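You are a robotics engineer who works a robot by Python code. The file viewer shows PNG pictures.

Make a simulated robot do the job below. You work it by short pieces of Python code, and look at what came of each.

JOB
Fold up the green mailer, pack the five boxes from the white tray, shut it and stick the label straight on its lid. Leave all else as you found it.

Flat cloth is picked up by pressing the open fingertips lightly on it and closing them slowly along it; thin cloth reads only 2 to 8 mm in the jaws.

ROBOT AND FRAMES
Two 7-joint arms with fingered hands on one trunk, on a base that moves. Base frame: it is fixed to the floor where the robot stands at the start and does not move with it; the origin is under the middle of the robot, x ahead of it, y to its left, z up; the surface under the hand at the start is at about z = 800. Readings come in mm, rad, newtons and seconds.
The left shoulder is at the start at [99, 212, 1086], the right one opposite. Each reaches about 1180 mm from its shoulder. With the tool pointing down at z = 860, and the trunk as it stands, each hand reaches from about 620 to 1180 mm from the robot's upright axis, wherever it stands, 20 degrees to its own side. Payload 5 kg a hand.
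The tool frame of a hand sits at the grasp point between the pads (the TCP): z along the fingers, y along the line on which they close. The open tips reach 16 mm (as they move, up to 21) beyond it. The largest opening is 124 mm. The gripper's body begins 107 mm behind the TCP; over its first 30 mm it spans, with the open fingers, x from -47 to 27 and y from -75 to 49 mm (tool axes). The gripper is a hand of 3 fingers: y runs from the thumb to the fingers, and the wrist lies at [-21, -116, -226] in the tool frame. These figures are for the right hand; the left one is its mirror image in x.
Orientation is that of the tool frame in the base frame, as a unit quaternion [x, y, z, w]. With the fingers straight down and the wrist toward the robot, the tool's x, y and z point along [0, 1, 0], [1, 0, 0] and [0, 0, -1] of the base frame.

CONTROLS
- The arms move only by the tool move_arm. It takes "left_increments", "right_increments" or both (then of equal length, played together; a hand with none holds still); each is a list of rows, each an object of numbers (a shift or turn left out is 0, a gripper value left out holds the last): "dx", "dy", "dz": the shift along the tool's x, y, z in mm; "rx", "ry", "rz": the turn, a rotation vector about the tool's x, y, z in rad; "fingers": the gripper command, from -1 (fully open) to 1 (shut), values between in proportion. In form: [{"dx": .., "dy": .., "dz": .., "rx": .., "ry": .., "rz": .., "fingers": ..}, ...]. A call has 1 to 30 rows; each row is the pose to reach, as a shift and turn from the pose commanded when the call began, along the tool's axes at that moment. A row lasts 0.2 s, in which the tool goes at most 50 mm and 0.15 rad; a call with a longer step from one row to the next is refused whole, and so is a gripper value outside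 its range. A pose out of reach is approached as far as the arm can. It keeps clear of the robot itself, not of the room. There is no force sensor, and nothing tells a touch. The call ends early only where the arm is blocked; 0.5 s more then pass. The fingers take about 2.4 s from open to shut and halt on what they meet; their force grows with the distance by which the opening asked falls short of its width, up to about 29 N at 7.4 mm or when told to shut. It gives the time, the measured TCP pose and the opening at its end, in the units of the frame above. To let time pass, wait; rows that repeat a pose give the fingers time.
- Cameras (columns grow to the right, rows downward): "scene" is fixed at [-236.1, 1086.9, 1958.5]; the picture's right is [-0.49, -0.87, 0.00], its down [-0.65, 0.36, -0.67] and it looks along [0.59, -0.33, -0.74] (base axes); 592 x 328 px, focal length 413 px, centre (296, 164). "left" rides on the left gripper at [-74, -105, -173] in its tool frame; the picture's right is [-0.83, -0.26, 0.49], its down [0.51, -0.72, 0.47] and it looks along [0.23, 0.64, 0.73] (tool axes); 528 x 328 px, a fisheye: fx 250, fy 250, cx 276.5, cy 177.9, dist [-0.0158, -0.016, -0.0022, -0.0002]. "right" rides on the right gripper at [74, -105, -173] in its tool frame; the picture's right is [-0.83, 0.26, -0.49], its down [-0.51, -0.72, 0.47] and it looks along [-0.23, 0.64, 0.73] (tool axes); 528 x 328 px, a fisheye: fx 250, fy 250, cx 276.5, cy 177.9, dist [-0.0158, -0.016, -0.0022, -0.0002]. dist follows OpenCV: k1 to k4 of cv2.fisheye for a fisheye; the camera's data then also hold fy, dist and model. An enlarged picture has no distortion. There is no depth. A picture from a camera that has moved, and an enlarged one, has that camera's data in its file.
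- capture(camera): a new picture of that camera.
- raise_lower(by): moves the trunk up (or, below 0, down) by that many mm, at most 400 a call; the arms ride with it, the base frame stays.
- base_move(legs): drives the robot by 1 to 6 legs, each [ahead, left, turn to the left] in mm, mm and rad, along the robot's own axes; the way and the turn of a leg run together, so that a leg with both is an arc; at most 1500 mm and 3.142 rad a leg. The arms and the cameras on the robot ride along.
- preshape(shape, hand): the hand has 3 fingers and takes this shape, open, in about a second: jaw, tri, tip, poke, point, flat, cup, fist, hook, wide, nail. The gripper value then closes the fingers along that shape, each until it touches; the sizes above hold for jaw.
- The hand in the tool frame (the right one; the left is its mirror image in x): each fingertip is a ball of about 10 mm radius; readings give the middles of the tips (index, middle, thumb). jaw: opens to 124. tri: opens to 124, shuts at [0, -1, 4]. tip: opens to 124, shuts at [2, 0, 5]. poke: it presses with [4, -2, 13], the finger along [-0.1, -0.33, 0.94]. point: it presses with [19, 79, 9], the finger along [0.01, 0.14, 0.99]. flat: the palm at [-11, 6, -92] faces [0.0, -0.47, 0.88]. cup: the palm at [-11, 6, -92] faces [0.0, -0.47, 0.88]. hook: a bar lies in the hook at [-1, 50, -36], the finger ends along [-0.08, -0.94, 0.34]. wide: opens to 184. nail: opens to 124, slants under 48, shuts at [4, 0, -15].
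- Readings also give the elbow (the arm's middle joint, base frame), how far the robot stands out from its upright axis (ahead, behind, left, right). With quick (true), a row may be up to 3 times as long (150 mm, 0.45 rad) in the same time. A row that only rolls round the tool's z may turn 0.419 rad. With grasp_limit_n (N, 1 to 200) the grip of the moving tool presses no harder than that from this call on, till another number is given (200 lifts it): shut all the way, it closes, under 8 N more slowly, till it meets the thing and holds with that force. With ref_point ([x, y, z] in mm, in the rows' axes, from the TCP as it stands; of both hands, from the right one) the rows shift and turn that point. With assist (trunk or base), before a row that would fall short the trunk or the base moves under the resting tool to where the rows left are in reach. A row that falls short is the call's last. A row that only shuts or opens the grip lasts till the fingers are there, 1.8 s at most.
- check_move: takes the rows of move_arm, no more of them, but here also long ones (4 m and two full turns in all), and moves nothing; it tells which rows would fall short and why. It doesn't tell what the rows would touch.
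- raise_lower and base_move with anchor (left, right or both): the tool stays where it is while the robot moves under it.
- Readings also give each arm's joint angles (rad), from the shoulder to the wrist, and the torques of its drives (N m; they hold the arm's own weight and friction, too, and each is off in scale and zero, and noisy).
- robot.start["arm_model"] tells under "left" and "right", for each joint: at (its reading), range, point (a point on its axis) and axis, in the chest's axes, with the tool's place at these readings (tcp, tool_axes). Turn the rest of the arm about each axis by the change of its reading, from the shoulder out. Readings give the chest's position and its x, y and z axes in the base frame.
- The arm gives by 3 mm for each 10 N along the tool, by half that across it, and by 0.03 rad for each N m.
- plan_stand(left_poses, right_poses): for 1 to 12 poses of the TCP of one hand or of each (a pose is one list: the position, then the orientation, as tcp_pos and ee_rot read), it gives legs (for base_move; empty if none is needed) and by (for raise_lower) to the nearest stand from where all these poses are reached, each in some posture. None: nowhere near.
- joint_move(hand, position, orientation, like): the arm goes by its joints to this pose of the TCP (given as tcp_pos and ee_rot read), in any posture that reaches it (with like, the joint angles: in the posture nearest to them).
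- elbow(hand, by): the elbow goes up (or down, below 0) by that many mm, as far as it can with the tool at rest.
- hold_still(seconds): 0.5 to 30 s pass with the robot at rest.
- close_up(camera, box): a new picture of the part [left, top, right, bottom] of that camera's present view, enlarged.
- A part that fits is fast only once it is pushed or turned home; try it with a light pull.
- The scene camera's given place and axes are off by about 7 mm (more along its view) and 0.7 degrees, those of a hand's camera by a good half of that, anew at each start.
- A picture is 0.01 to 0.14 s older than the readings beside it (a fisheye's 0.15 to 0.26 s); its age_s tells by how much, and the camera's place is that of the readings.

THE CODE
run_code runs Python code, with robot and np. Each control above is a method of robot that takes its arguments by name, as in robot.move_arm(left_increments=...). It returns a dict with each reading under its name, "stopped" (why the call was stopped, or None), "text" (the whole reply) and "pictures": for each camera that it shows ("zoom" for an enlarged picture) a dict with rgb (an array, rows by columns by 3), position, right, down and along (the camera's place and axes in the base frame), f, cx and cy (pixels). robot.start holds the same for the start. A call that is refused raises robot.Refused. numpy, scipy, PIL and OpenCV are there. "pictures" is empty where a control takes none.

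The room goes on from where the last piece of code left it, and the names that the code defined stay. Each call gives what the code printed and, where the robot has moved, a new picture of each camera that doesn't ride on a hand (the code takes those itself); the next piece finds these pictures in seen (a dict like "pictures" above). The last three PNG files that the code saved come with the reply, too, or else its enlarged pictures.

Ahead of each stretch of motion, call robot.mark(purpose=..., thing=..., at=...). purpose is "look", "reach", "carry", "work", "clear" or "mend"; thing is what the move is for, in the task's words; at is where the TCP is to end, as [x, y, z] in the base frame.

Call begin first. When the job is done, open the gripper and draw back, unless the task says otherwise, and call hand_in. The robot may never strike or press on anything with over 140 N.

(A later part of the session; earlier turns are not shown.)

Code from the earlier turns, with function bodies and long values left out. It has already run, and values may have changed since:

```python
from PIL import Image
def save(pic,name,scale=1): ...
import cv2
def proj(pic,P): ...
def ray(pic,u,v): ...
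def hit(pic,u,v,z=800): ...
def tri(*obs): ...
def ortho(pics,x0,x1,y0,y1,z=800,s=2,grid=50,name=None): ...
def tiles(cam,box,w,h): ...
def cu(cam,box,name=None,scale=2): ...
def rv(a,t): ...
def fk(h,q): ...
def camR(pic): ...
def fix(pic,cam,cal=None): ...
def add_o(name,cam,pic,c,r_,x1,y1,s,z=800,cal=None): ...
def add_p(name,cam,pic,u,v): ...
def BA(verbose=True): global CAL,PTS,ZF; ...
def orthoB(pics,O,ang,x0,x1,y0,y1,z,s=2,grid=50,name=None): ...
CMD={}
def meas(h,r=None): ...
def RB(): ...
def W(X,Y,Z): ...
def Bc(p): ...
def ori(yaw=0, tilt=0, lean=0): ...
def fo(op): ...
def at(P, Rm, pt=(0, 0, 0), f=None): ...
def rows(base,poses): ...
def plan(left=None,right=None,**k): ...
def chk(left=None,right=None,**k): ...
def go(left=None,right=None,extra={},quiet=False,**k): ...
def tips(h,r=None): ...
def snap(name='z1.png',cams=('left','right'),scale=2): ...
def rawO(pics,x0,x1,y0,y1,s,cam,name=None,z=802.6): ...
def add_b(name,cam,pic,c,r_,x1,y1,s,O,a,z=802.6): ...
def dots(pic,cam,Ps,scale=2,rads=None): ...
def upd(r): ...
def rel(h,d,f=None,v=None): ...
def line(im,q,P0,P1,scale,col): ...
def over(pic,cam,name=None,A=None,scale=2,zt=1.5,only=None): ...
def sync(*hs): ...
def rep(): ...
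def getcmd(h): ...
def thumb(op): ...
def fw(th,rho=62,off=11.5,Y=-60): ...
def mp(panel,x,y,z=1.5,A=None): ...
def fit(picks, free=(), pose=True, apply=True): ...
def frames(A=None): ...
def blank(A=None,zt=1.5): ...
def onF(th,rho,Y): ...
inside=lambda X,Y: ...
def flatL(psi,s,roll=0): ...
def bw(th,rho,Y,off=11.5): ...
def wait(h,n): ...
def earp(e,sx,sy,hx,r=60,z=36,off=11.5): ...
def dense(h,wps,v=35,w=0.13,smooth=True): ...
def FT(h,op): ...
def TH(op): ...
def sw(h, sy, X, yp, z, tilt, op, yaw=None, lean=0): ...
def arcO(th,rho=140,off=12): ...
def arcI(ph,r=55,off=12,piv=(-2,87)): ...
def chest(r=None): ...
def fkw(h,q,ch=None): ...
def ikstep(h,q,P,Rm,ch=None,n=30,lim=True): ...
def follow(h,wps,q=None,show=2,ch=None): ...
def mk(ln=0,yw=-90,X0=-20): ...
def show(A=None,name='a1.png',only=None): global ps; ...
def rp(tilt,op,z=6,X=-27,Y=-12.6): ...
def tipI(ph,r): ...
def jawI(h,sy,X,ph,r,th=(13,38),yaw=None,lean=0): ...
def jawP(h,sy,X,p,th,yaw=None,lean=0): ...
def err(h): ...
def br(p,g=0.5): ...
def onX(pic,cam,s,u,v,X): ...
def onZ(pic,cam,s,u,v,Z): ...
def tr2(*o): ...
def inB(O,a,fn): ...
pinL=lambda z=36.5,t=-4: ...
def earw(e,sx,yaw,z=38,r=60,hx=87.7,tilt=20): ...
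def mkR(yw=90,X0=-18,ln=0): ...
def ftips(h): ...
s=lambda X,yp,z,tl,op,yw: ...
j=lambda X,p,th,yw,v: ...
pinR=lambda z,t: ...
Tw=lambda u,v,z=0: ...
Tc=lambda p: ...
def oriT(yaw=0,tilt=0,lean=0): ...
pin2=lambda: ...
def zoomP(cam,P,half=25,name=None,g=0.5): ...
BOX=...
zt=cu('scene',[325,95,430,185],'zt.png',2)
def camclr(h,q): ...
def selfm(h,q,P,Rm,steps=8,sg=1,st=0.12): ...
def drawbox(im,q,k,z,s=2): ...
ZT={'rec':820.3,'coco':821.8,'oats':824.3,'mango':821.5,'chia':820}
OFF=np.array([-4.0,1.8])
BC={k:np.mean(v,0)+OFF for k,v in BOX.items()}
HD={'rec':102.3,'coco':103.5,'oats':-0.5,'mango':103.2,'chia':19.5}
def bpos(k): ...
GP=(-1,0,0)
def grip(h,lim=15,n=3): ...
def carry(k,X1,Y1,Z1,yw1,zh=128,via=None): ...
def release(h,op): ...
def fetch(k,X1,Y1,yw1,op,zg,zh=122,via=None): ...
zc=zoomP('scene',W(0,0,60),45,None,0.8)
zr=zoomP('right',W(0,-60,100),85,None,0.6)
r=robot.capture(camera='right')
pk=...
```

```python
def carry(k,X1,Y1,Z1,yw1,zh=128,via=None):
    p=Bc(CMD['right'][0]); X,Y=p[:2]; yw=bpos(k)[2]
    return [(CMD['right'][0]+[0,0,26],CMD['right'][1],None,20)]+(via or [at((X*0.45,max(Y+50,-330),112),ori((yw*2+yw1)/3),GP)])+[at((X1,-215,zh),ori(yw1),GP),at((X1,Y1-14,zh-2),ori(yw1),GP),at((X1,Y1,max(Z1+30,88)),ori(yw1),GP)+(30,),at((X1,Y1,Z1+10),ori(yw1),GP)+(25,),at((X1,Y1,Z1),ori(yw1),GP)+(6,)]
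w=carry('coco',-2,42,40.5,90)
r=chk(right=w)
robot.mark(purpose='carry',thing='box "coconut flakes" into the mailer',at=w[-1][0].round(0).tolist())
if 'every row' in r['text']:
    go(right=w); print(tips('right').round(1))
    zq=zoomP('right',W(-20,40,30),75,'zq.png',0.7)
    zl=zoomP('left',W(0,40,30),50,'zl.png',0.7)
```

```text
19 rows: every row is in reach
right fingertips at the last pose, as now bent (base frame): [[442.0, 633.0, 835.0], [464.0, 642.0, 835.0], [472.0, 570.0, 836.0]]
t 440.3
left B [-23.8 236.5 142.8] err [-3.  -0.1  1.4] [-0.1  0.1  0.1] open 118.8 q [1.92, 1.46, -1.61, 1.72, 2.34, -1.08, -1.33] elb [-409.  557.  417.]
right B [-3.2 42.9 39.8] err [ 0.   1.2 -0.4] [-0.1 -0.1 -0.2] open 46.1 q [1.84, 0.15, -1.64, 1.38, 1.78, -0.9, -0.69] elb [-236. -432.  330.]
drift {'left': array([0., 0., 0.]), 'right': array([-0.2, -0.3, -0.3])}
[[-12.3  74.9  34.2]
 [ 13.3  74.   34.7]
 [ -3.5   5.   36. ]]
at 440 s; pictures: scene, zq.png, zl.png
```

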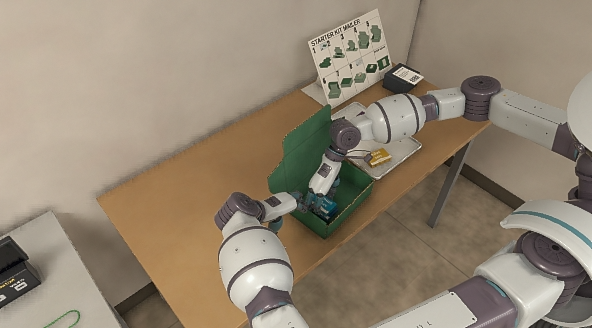

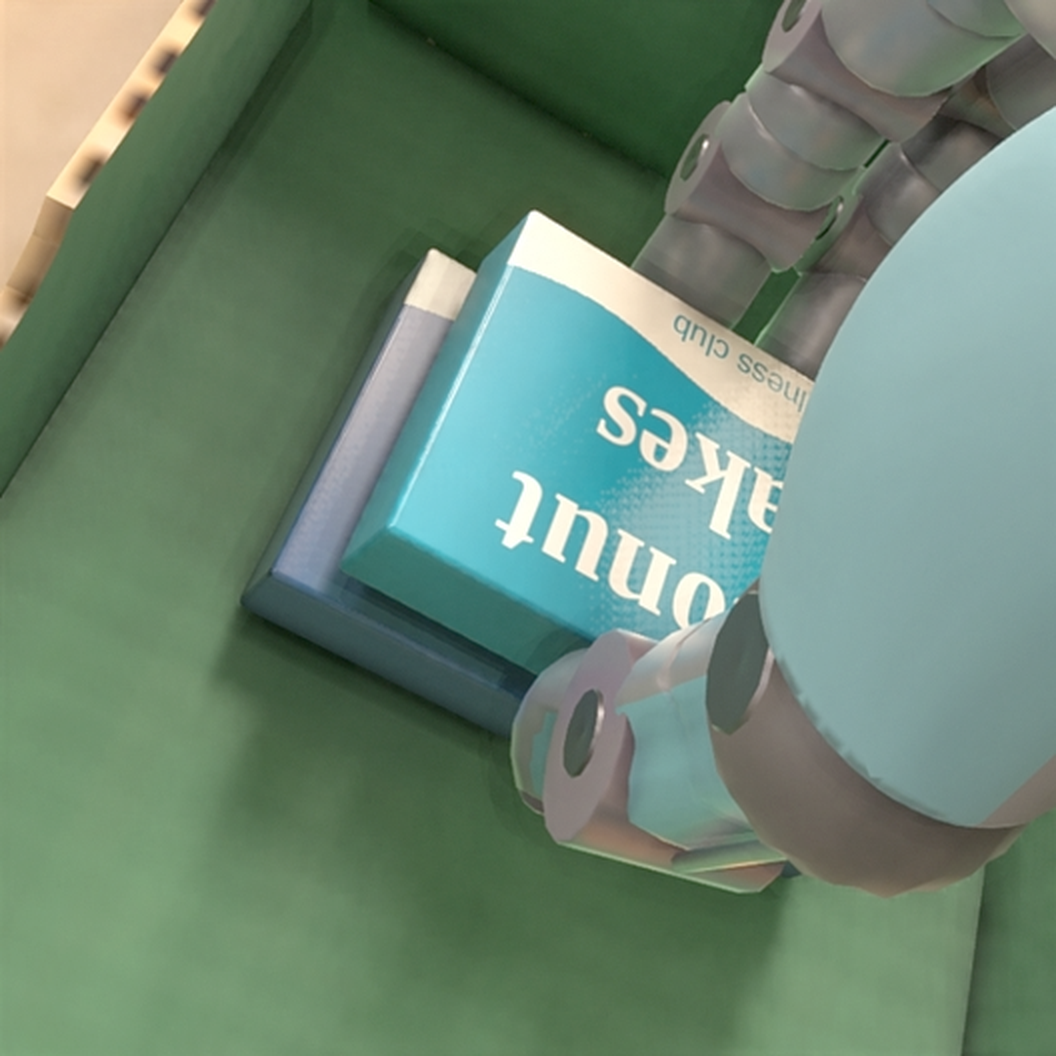

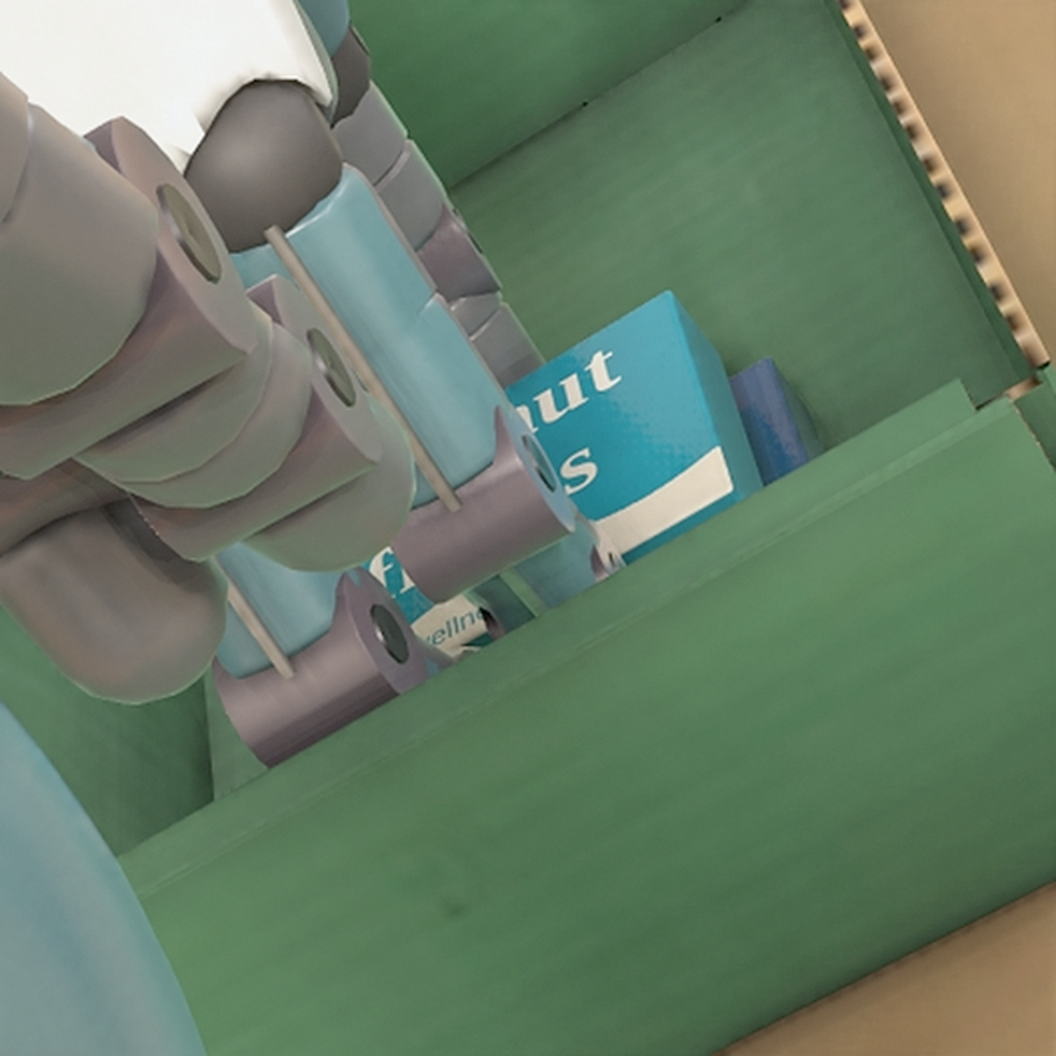

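```python
print([onZ(zc,'scene',2,u,v,14).round(0) for u,v in [(640,18),(780,135),(905,232)]])
print([Bc(np.r_[np.array(p)+OFF,821]).round(0) for p in BOX['mango']], bpos('mango'))
print([Bc(np.r_[np.array(p)+OFF,821]).round(0) for p in BOX['chia']], bpos('chia'))
X,Y,yw=bpos('mango')
w=[at((-2,40,96),ori(90),GP),at((-2,20,124),ori(90),GP),at((-2,-215,124),ori(90),GP,fo(104)),at((35,-310,118),ori(88),GP),at((140,-305,100),ori(yw),GP),at((X,Y-6,62),ori(yw),GP)+(28,)]
chk(right=w); q=follow('right',w,show=3)
w2=w+[at((X,Y,21),ori(yw),GP),at((X,Y-8,60),ori(yw),GP),at((130,-315,110),ori(yw-5),GP),at((10,-300,128),ori(55),GP),at((-25,-150,132),ori(20),GP),at((-20,30,130),ori(0),GP),at((-4,41,62),ori(0),GP)]
chk(right=w2); q=follow('right',w2,show=3)
```

```text
[array([ 138., -217.,   14.]), array([  32., -199.,   14.]), array([ -53., -188.,   14.])]
[array([ 192., -232.,   21.]), array([ 183., -320.,   21.]), array([ 132., -314.,   21.]), array([ 140., -227.,   21.])] (np.float64(161.7882110340108), np.float64(-273.35367153742226), np.float64(84.09803262154159))
[array([ 192., -379.,   21.]), array([ 193., -453.,   21.]), array([ 144., -454.,   21.]), array([ 143., -379.,   21.])] (np.float64(168.1056961184088), np.float64(-416.60904449846834), np.float64(0.39803262154159214))
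22 rows: every row is in reach
right fingertips at the last pose, as now bent (base frame): [[704.0, 385.0, 857.0], [728.0, 390.0, 857.0], [729.0, 320.0, 858.0]]
1 [ 1.9  0.2 -1.6  1.4  1.8 -0.9 -0.7] 0.0 elb [-232. -437.  349.]
4 [ 1.9  0.2 -1.6  1.5  1.8 -1.  -0.7] 0.0 elb [-243. -479.  375.]
7 [ 1.9  0.3 -1.6  1.5  1.9 -1.  -0.7] 0.0 elb [-264. -524.  373.]
10 [ 1.9  0.5 -1.6  1.6  1.9 -1.  -0.8] 0.0 elb [-289. -565.  372.]
13 [ 1.9  0.6 -1.5  1.6  1.9 -1.1 -0.9] 0.0 elb [-316. -601.  371.]
16 [ 1.9  0.6 -1.5  1.5  2.  -1.2 -1.1] 0.0 elb [-346. -633.  369.]
19 [ 1.9  0.5 -1.5  1.1  2.  -1.2 -1.2] 0.0 elb [-297. -575.  363.]
22 [ 1.9  0.3 -1.5  0.8  2.  -1.2 -1.3] 0.0 elb [-257. -500.  342.]
41 rows: every row is in reach
right fingertips at the last pose, as now bent (base frame): [[485.0, 625.0, 857.0], [493.0, 601.0, 857.0], [423.0, 594.0, 858.0]]
1 [ 1.9  0.2 -1.6  1.4  1.8 -0.9 -0.7] 0.0 elb [-232. -438.  350.]
4 [ 1.9  0.3 -1.6  1.5  1.8 -1.  -0.7] 0.0 elb [-244. -481.  375.]
7 [ 1.9  0.4 -1.6  1.5  1.9 -1.  -0.7] 0.0 elb [-266. -527.  373.]
10 [ 1.9  0.5 -1.6  1.6  1.9 -1.1 -0.8] 0.0 elb [-292. -569.  372.]
13 [ 1.9  0.6 -1.5  1.6  1.9 -1.1 -0.9] 0.0 elb [-320. -606.  371.]
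16 [ 1.9  0.6 -1.5  1.4  2.  -1.2 -1.1] 0.0 elb [-345. -633.  368.]
19 [ 1.9  0.4 -1.5  1.   2.  -1.2 -1.2] 0.0 elb [-284. -554.  362.]
22 [ 1.8  0.3 -1.5  0.8  2.  -1.2 -1.3] 0.0 elb [-256. -490.  327.]
25 [ 1.9  0.4 -1.5  1.   2.  -1.2 -1.2] 0.0 elb [-281. -551.  361.]
28 [ 1.9  0.7 -1.6  1.6  1.8 -0.9 -0.6] 0.0 elb [-365. -655.  392.]
31 [ 2.1  0.8 -1.7  1.9  1.3 -0.8  0.3] 0.0 elb [-383. -672.  428.]
34 [ 2.   0.5 -1.7  2.   0.9 -1.1  1.1] 0.0 elb [-310. -599.  424.]
37 [ 2.   0.3 -1.7  1.9  0.9 -1.3  1.4] 0.0 elb [-241. -484.  413.]
40 [ 2.   0.1 -1.7  1.8  0.8 -1.4  1.6] 0.0 elb [-219. -411.  394.]
41 [ 1.9  0.1 -1.8  1.7  0.8 -1.3  1.6] 0.0 elb [-220. -403.  369.]
at 440 s; pictures: scene
```

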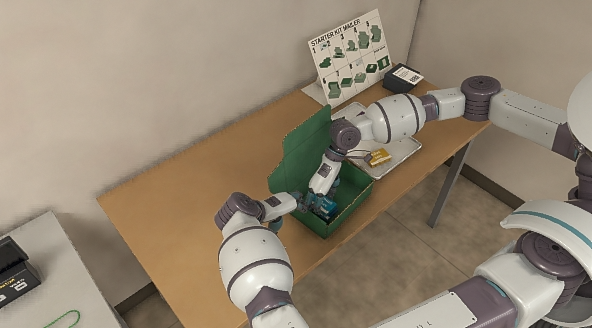

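```python
q=fix(zt,'scene')
rim=[Bc(hit(q,u/2,v/2,814)) for u,v in [(640,575),(760,478),(880,388)]]
print(np.round(rim,0))
oc=[Bc(np.r_[p,824]) for p in BOX['oats']]; print(np.round(oc,0))
X,Y,yw=bpos('oats')
w=[at((-2,42,96),ori(90),GP),at((-6,22,124),ori(84),GP),at((-22,-150,126),ori(30),GP,fo(74)),at((X-3,Y+25,112),ori(yw+5),GP),at((X+1.5,Y,55),ori(yw),GP)+(28,),at((X+1.5,Y,22.5),ori(yw),GP)+(14,)]
chk(right=w); q=follow('right',w,show=3)
```

```text
[[ -70. -229.   14.]
 [ -78. -326.   14.]
 [ -90. -425.   14.]]
[[  35. -246.   24.]
 [   6. -331.   24.]
 [ -46. -312.   24.]
 [ -17. -228.   24.]]
21 rows: every row is in reach
right fingertips at the last pose, as now bent (base frame): [[591.0, 314.0, 818.0], [591.0, 289.0, 818.0], [522.0, 306.0, 819.0]]
1 [ 1.9  0.2 -1.6  1.4  1.8 -0.9 -0.7] 0.0 elb [-232. -437.  350.]
4 [ 2.   0.3 -1.7  1.6  1.7 -0.8 -0.2] 0.0 elb [-250. -502.  401.]
7 [ 2.1  0.5 -1.8  1.8  1.4 -0.8  0.3] 0.0 elb [-283. -564.  431.]
10 [ 2.1  0.6 -1.8  1.9  1.1 -0.9  0.8] 0.0 elb [-315. -606.  435.]
13 [ 2.1  0.6 -1.8  2.   0.9 -1.1  1.2] 0.0 elb [-332. -626.  427.]
16 [ 2.   0.6 -1.8  2.   0.8 -1.3  1.5] 0.0 elb [-334. -628.  417.]
19 [ 1.9  0.6 -1.8  1.9  0.7 -1.3  1.6] 0.0 elb [-338. -628.  383.]
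21 [ 1.9  0.6 -1.8  1.9  0.7 -1.3  1.6] 0.0 elb [-338. -625.  369.]
at 440 s; pictures: scene
```

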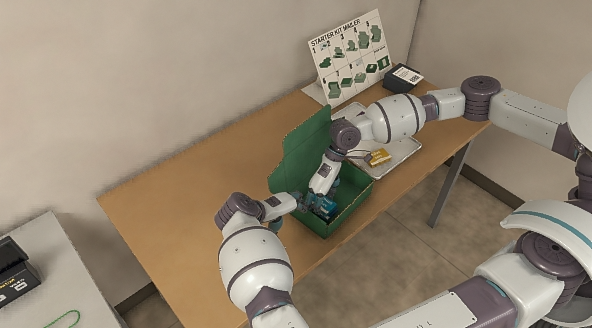

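```python
robot.mark(purpose='clear',thing='box "coconut flakes"',at=W(-2,42,96).round(0).tolist())
print(release('right',64))
robot.mark(purpose='reach',thing='box "rolled oats"',at=w[-1][0].round(0).tolist())
go(right=w); print(tips('right').round(1))
print(grip('right',15,1)); print(tips('right').round(1))
zc=zoomP('scene',W(0,0,60),45,None,0.8)
over(zc,'scene','o2.png',only=['base','F','B','lid','oL','oR','dR','dL'])
Rr=robot.capture(camera='right')['pictures']['right']
im=cv2.resize(np.ascontiguousarray(Rr['rgb']),None,fx=2,fy=2,interpolation=cv2.INTER_CUBIC)
for k in ('mango','chia'): drawbox(im,fix(Rr,'right'),k,ZT[k])
Image.fromarray(im).save('o1.png')
```

```text
64.7
t 446.5
left B [-23.8 236.2 143. ] err [-3.  -0.3  1.6] [-0.1  0.1  0.1] open 118.8 q [1.92, 1.46, -1.61, 1.72, 2.34, -1.08, -1.33] elb [-409.  557.  417.]
right B [  -6.3 -276.    19.8] err [ 1.  -0.9 -3. ] [-0.1 -0.   0.2] open 72.7 q [1.9, 0.62, -1.79, 1.9, 0.68, -1.31, 1.63] elb [-340. -624.  363.]
drift {'left': array([0., 0., 0.]), 'right': array([-0.4,  0.1,  0.3])}
[[  40.7 -282.9   14.7]
 [  31.8 -305.9   15.2]
 [ -50.3 -260.5   16.2]]
50.0
[[  27.5 -278.    14.9]
 [  20.  -302.3   15.5]
 [ -41.1 -263.8   17.1]]
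at 448 s; pictures: scene, o2.png, o1.png
```

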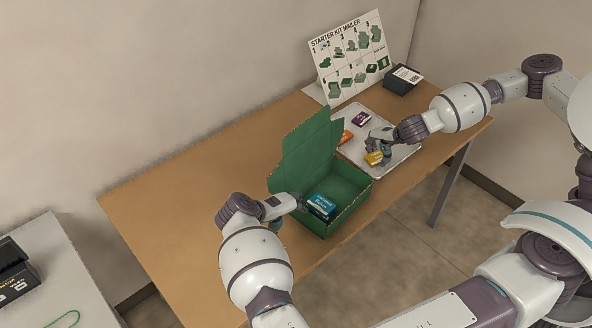

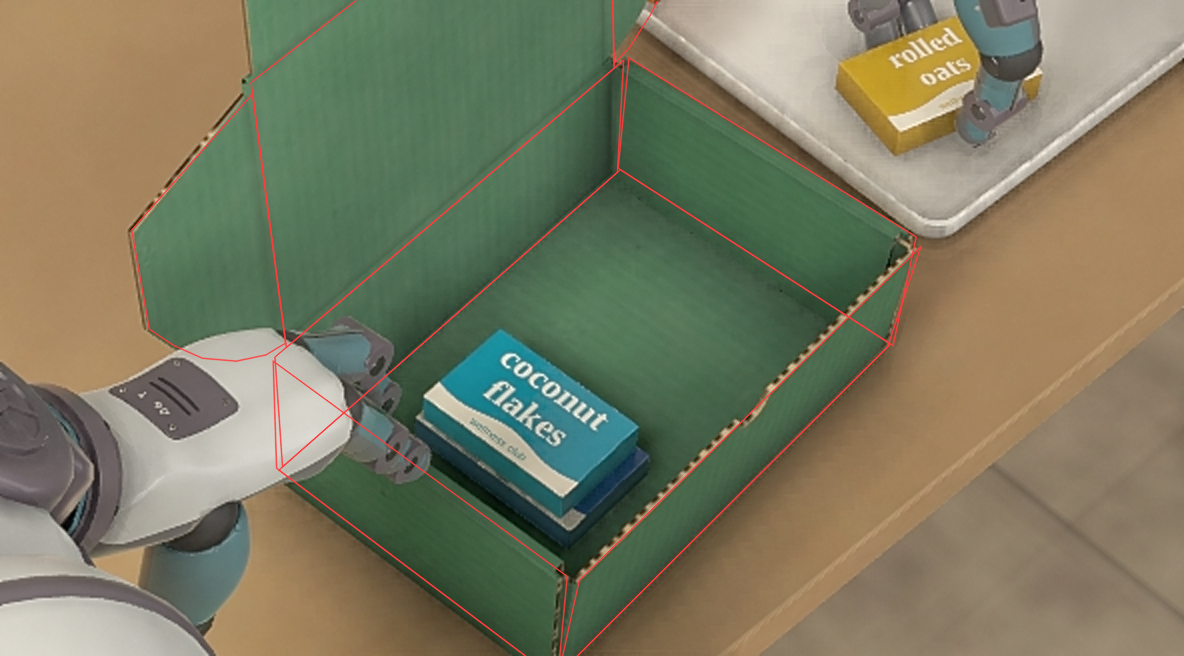

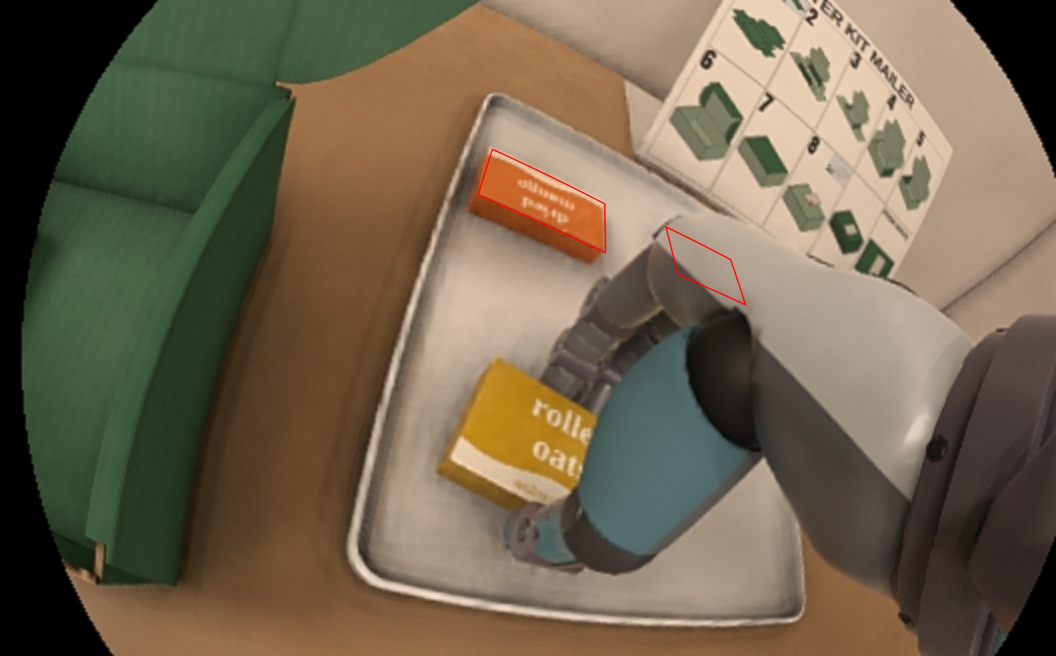

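```python
p=Bc(CMD['right'][0]); yw=bpos('oats')[2]
w=[rel('right',(0,0,26),None,20),at((-12,-255,112),ori(yw+4),GP),at((-10,-190,130),ori(-6),GP),at((-7,-62,128),ori(0),GP),at((-6,-50,88),ori(0),GP)+(30,),at((-6,-50,34),ori(0),GP)+(28,),at((-6,-50,23),ori(0),GP)+(6,)]
r=chk(right=w)
robot.mark(purpose='carry',thing='box "rolled oats" into the mailer',at=w[-1][0].round(0).tolist())
if 'every row' in r['text']:
    go(right=w); print(tips('right').round(1))
    ps=snap()
    zl=zoomP('left',W(0,-50,20),40,'zl.png',0.7)
```

```text
14 rows: every row is in reach
right fingertips at the last pose, as now bent (base frame): [[516.0, 539.0, 818.0], [525.0, 516.0, 818.0], [452.0, 508.0, 820.0]]
t 451.3
left B [-22.3 235.2 141.8] err [-1.6 -1.4  0.4] [-0.1  0.1  0.1] open 118.8 q [1.93, 1.46, -1.61, 1.72, 2.34, -1.08, -1.33] elb [-413.  558.  420.]
right B [ -6.3 -49.1  24.3] err [-0.9 -0.1  1.6] [-0.2  0.  -0. ] open 49.3 q [1.91, 0.26, -1.79, 1.79, 0.7, -1.27, 1.54] elb [-248. -479.  353.]
drift {'left': array([0., 0., 0.]), 'right': array([ 0.6,  0. , -0.3])}
[[ 26.3 -40.9  20. ]
 [ 26.7 -64.6  19.5]
 [-43.2 -49.1  21.4]]
at 451 s; pictures: scene, z1.png, zl.png
```

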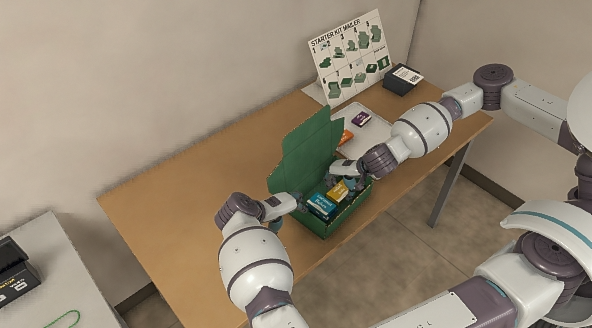

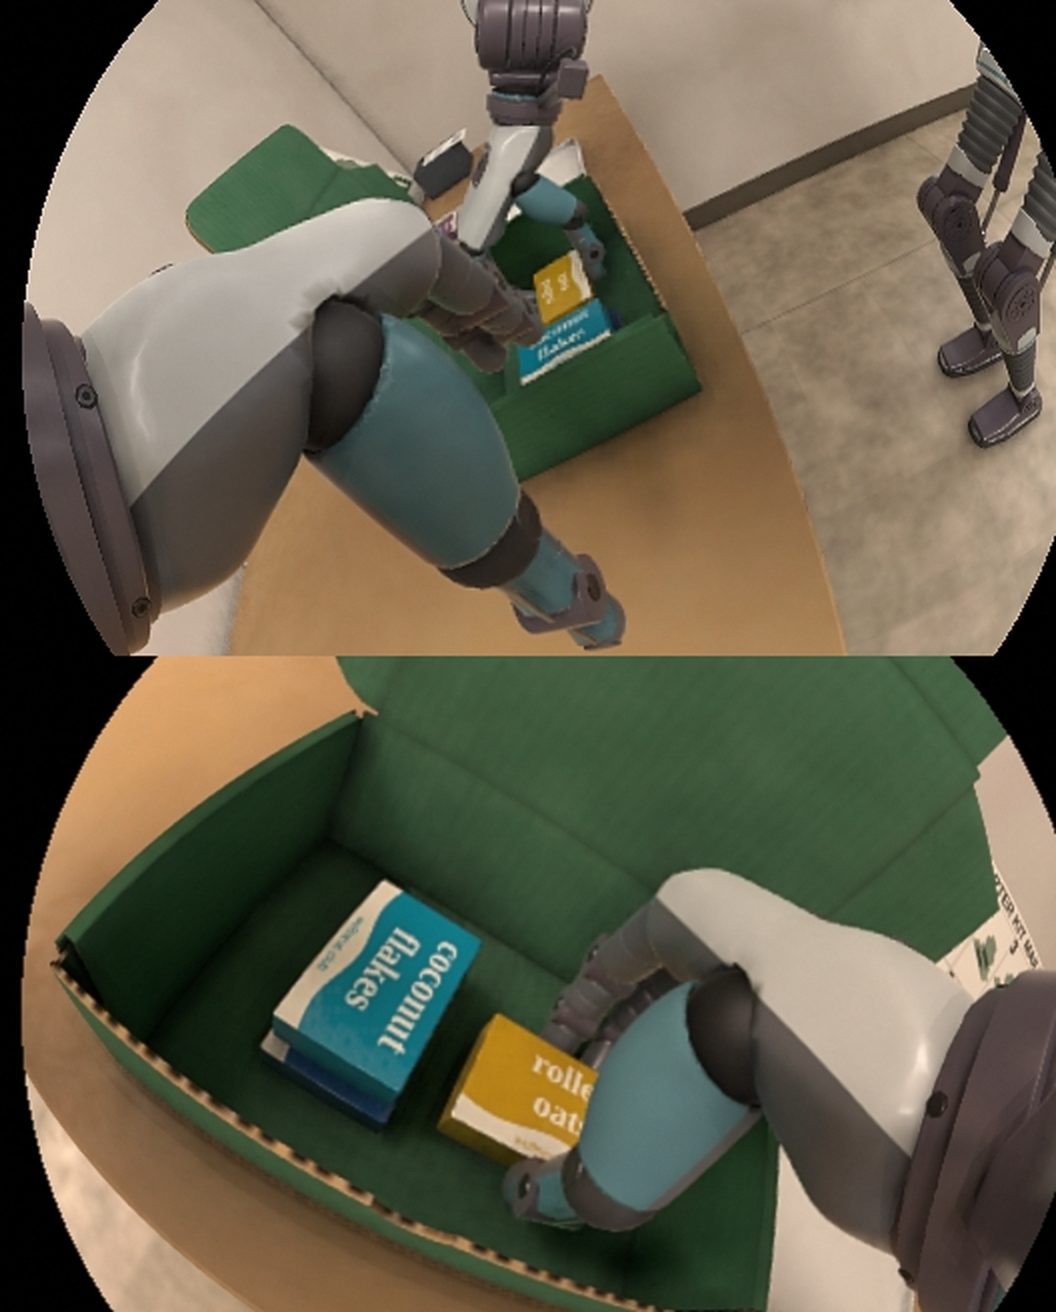

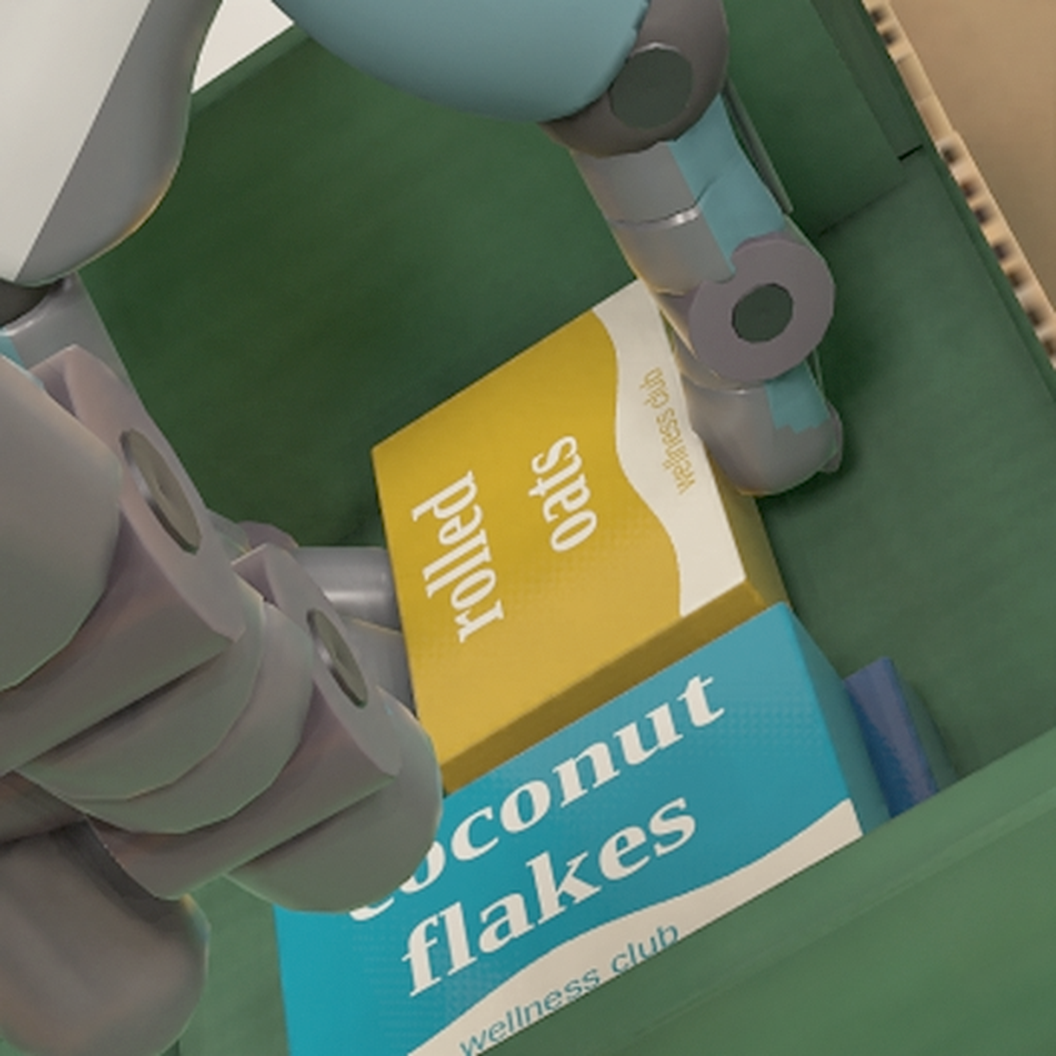

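```python
go(right=[rel('right',(0,0,-3.5),None,4)],quiet=True)
robot.mark(purpose='clear',thing='box "rolled oats"',at=W(-6,-50,92).round(0).tolist())
print(release('right',66))
BC['mango']=np.mean(BOX['mango'],0)+OFF*0.5; BC['chia']=np.mean(BOX['chia'],0)+OFF*0.5; HD['mango']=13.2
X,Y,yw=bpos('mango'); Y-=3
w=[at((-6,-50,92),ori(0),GP),at((-8,-68,122),ori(0),GP),at((-10,-215,122),ori(-3,0,3),GP,fo(72)),at((50,-285,108),ori(yw,0,6),GP),at((X-8,Y-3,85),ori(yw,0,6),GP),at((X,Y,48),ori(yw,0,6),GP)+(25,),at((X,Y,23),ori(yw,0,6),GP)+(12,)]
r=chk(right=w)
if 'every row' in r['text']:
    robot.mark(purpose='reach',thing='box "dried mango"',at=w[-1][0].round(0).tolist())
    go(right=w); print(tips('right').round(1))
    Rr=robot.capture(camera='right')['pictures']['right']; save(Rr,'r.png',2)
    zc=zoomP('scene',W(0,-130,40),62,'zc.png',0.8)
```

```text
65.2
17 rows: every row is in reach
right fingertips at the last pose, as now bent (base frame): [[760.0, 377.0, 819.0], [766.0, 354.0, 817.0], [679.0, 350.0, 819.0]]
t 457.3
left B [-22.3 235.3 142. ] err [-1.5 -1.3  0.6] [-0.1  0.1  0.1] open 118.8 q [1.92, 1.46, -1.62, 1.72, 2.34, -1.08, -1.33] elb [-411.  557.  418.]
right B [ 162.7 -277.3   22.5] err [-0.8 -0.3 -0.5] [-0.1 -0.3 -0.2] open 71.1 q [1.89, 0.47, -1.72, 1.4, 0.92, -0.88, 1.14] elb [-296. -572.  355.]
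drift {'left': array([0., 0., 0.]), 'right': array([-0. , -0.1, -0.1])}
[[ 208.3 -273.5   18.9]
 [ 205.8 -296.4   16.1]
 [ 116.1 -271.4   18.8]]
at 457 s; pictures: scene, r.png, zc.png
```

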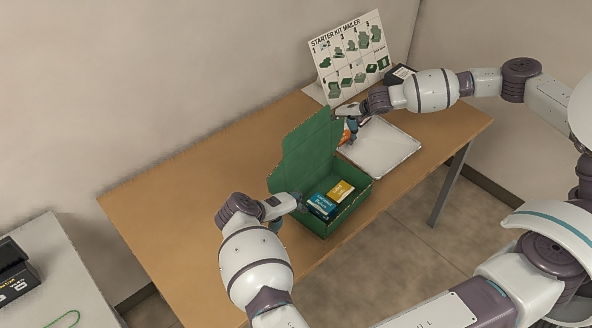

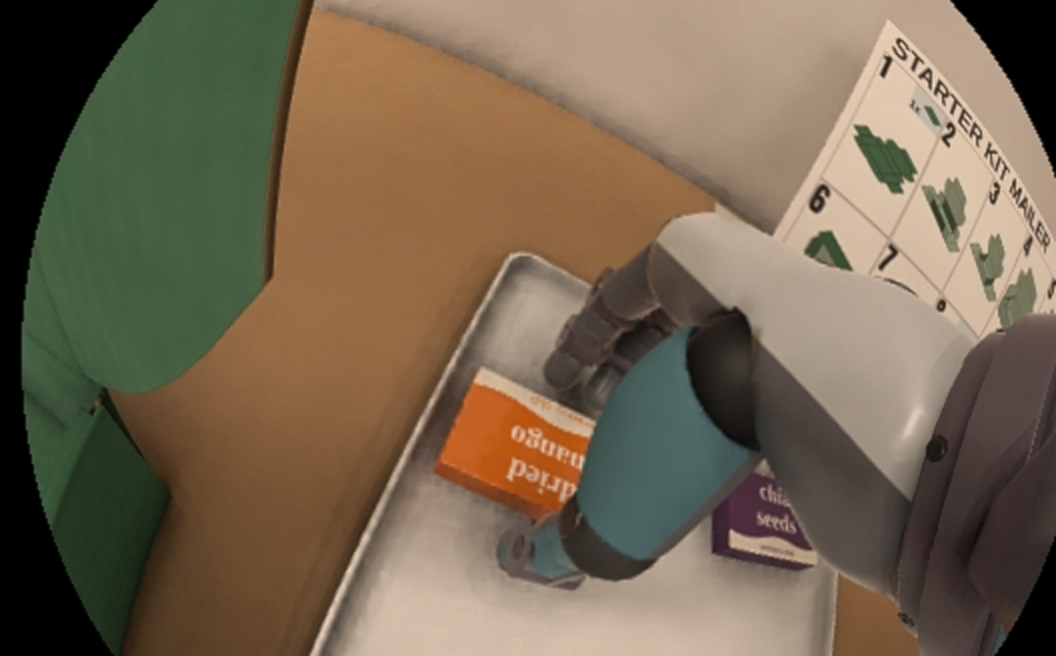

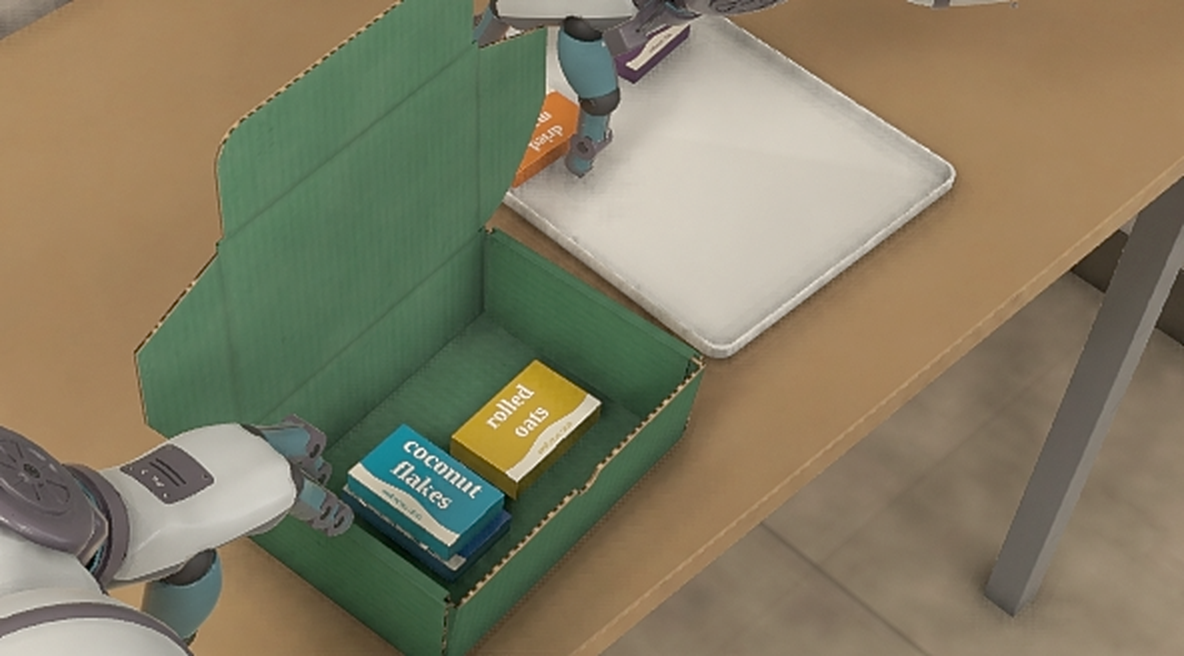

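```python
go(right=[rel('right',(0,0,-1.3),None)],quiet=True)
op=grip('right',15,1); print(op, tips('right').round(1))
print([onZ(zc,'scene',2,u,v,24.8).round(0) for u,v in [(537,361),(600,403),(516,483),(452,437)]])
if 40<op<54:
    w=[rel('right',(0,0,26),None,20),at((X-25,Y-8,95),ori(yw,0,6),GP),at((45,-280,122),ori(yw,0,6),GP),at((-10,-200,132),ori(-3,0,6),GP),at((-8,-68,130),ori(0,0,6),GP),at((-6,-52,90),ori(0,0,6),GP)+(30,),at((-6,-52,54),ori(0,0,6),GP)+(25,),at((-6,-52,43),ori(0,0,6),GP)+(6,)]
    r=chk(right=w)
    robot.mark(purpose='carry',thing='box "dried mango" into the mailer',at=w[-1][0].round(0).tolist())
    if 'every row' in r['text']:
        go(right=w); print(tips('right').round(1))
        zq=zoomP('right',W(-6,-25,30),75,'zq.png',0.7)
        zl=zoomP('left',W(0,-50,30),40,'zl.png',0.7)
```

```text
45.5 [[ 195.3 -270.4   18.9]
 [ 194.5 -293.3   15.8]
 [ 128.1 -272.1   19.4]]
[array([ 19., -94.,  25.]), array([-35., -94.,  25.]), array([-35.,  -4.,  25.]), array([20., -5., 25.])]
17 rows: every row is in reach
right fingertips at the last pose, as now bent (base frame): [[514.0, 537.0, 839.0], [522.0, 515.0, 837.0], [454.0, 507.0, 840.0]]
t 463.6
left B [-22.3 235.3 141.8] err [-1.5 -1.3  0.4] [-0.1  0.1  0.1] open 118.8 q [1.93, 1.46, -1.61, 1.72, 2.34, -1.08, -1.33] elb [-412.  555.  417.]
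right B [ -4.7 -50.   40.7] err [ 1.3  0.7 -2.4] [-0.1  0.1 -0.2] open 44.6 q [1.9, 0.31, -1.76, 1.82, 0.71, -1.2, 1.56] elb [-255. -506.  353.]
drift {'left': array([0., 0., 0.]), 'right': array([-0. ,  0.3, -0. ])}
[[ 26.4 -40.7  37. ]
 [ 27.9 -63.6  34. ]
 [-40.3 -49.2  37.8]]
at 464 s; pictures: scene, zq.png, zl.png
```

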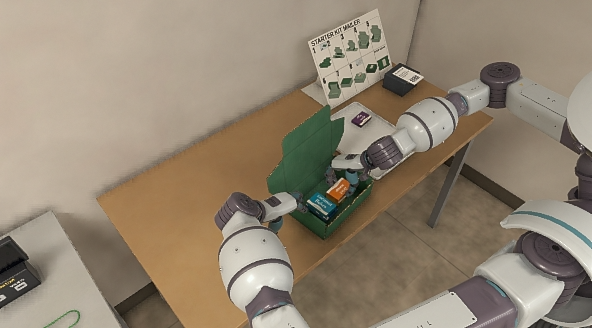

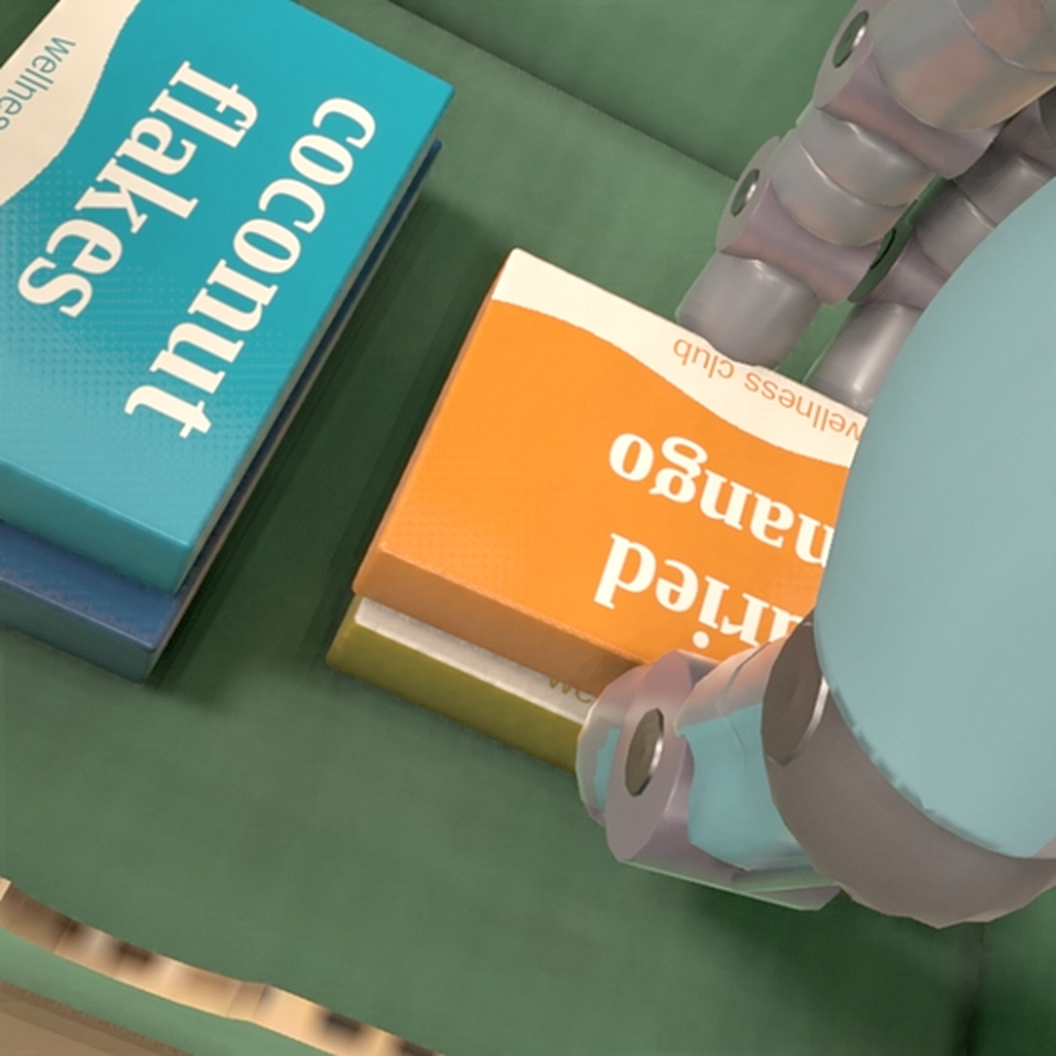

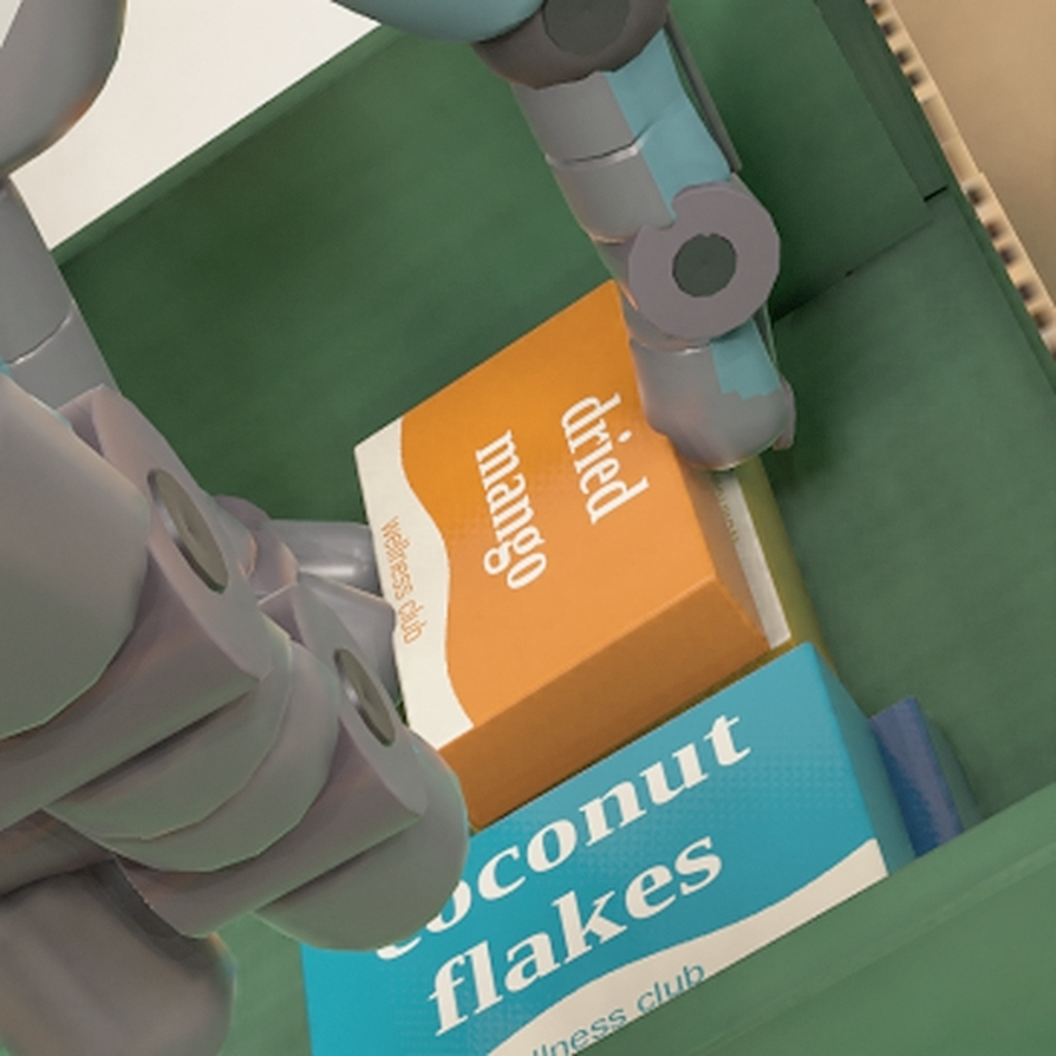

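```python
robot.mark(purpose='clear',thing='box "dried mango"',at=W(-6,-52,95).round(0).tolist())
print(release('right',64))
X,Y,yw=bpos('chia')
w=[at((-6,-52,95),ori(0,0,6),GP),at((-8,-70,122),ori(0,0,5),GP),at((-8,-220,122),ori(0,0,2),GP,fo(70)),at((X-25,Y+25,90),ori(yw),GP),at((X,Y,48),ori(yw),GP)+(25,),at((X,Y,21),ori(yw),GP)+(12,)]
r=chk(right=w)
if 'every row' in r['text']:
    robot.mark(purpose='reach',thing='box "chia seeds"',at=w[-1][0].round(0).tolist())
    go(right=w); print(tips('right').round(1))
    Rr=robot.capture(camera='right')['pictures']['right']; save(Rr,'r.png',2)
    zc=zoomP('scene',W(0,0,60),45,'zc.png',0.8)
```

```text
63.7
18 rows: every row is in reach
right fingertips at the last pose, as now bent (base frame): [[810.0, 252.0, 816.0], [818.0, 228.0, 816.0], [733.0, 215.0, 818.0]]
t 469.1
left B [-22.3 235.3 142. ] err [-1.5 -1.3  0.6] [-0.1  0.1  0.1] open 118.8 q [1.93, 1.46, -1.61, 1.72, 2.34, -1.08, -1.33] elb [-412.  555.  417.]
right B [ 169.9 -415.5   19.4] err [-0.1  1.1 -1.7] [ 0.   0.  -0.4] open 69.0 q [1.93, 0.59, -1.76, 1.31, 1.09, -0.76, 0.76] elb [-331. -616.  367.]
drift {'left': array([0., 0., 0.]), 'right': array([0.3, 0.5, 0.1])}
[[ 213.3 -407.2   14.4]
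 [ 214.  -431.5   14.2]
 [ 124.4 -416.    16.3]]
at 469 s; pictures: scene, r.png, zc.png
```

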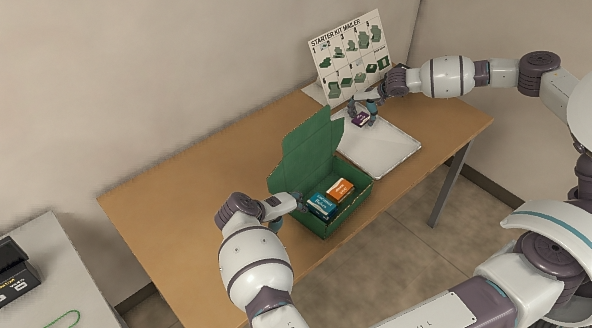

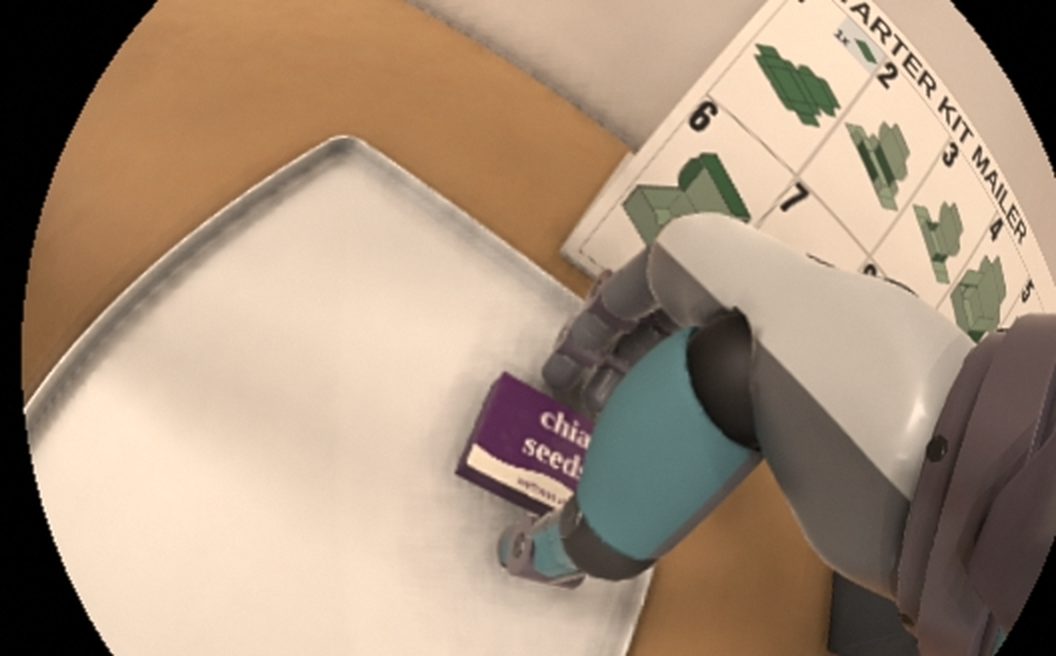

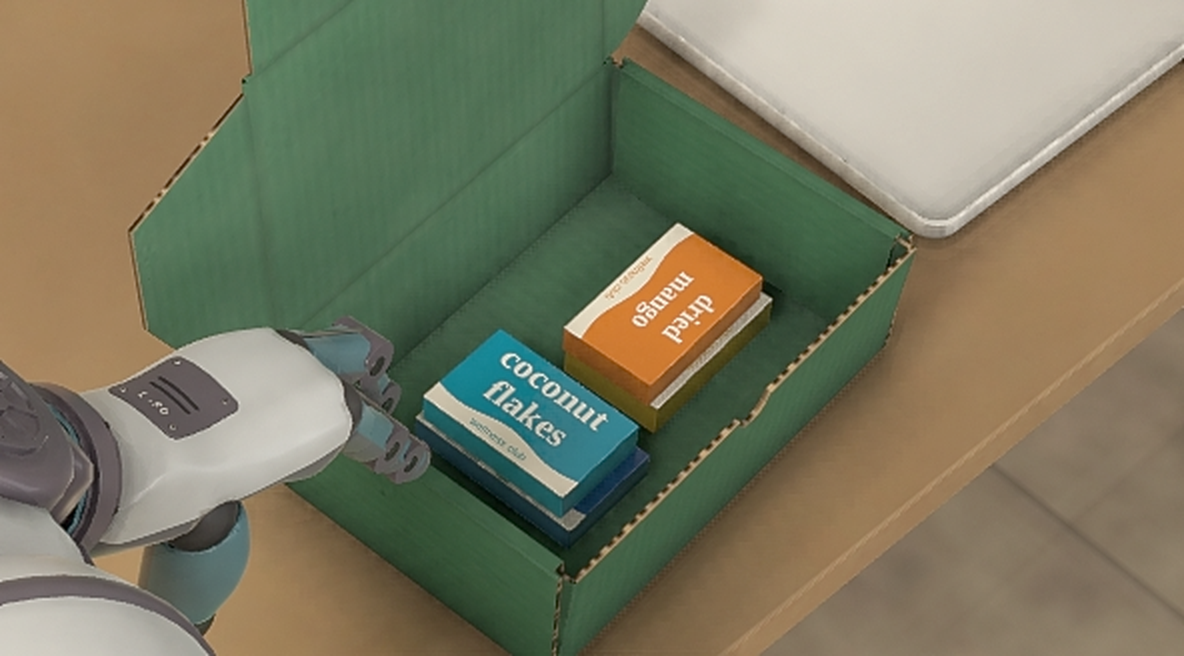

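```python
mc=np.mean([onZ(zc,'scene',2,u,v,43.8) for u,v in [(679,223),(762,279),(649,386),(565,329)]],0); print(mc)
go(right=[rel('right',(0,0,1.2),None)],quiet=True)
op=grip('right',15,1); print(op, tips('right').round(1), Bc(meas('right')[0]))
if 38<op<52:
    X1,Y1=mc[0]+1,mc[1]
    w=[rel('right',(0,0,26),None,20),at((X-45,Y+40,100),ori(yw),GP),at((-8,-225,132),ori(0),GP),at((-8,-70,132),ori(0),GP),at((X1,Y1,100),ori(0),GP)+(28,),at((X1,Y1,73),ori(0),GP)+(20,),at((X1,Y1,62.5),ori(0),GP)+(6,)]
    r=chk(right=w)
    robot.mark(purpose='carry',thing='box "chia seeds" into the mailer',at=w[-1][0].round(0).tolist())
    if 'every row' in r['text']:
        go(right=w); print(tips('right').round(1))
        zq=zoomP('right',W(-6,-25,50),75,'zq.png',0.7)
        zl=zoomP('left',W(0,-50,40),40,'zl.png',0.7)
```

```text
[ -6.3 -44.6  43.8]
44.6 [[ 200.1 -407.6   16.6]
 [ 201.  -431.3   18.2]
 [ 135.  -416.2   19.4]] [ 170.  -415.8   22. ]
19 rows: every row is in reach
right fingertips at the last pose, as now bent (base frame): [[512.0, 542.0, 858.0], [520.0, 519.0, 859.0], [453.0, 513.0, 860.0]]
t 475.5
left B [-22.3 235.4 141.8] err [-1.5 -1.2  0.4] [-0.1  0.1  0.1] open 118.8 q [1.93, 1.46, -1.61, 1.72, 2.34, -1.08, -1.33] elb [-411.  559.  417.]
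right B [ -5.4 -44.   63.8] err [-0.2 -0.3  0.8] [ 0.1 -0.1  0. ] open 43.4 q [1.96, 0.26, -1.77, 1.81, 0.77, -1.3, 1.52] elb [-238. -485.  382.]
drift {'left': array([0., 0., 0.]), 'right': array([ 0.1, -0.1,  0.5])}
[[ 24.7 -35.8  58.4]
 [ 25.7 -59.4  59.2]
 [-40.9 -45.4  60.9]]
at 476 s; pictures: scene, zq.png, zl.png
```

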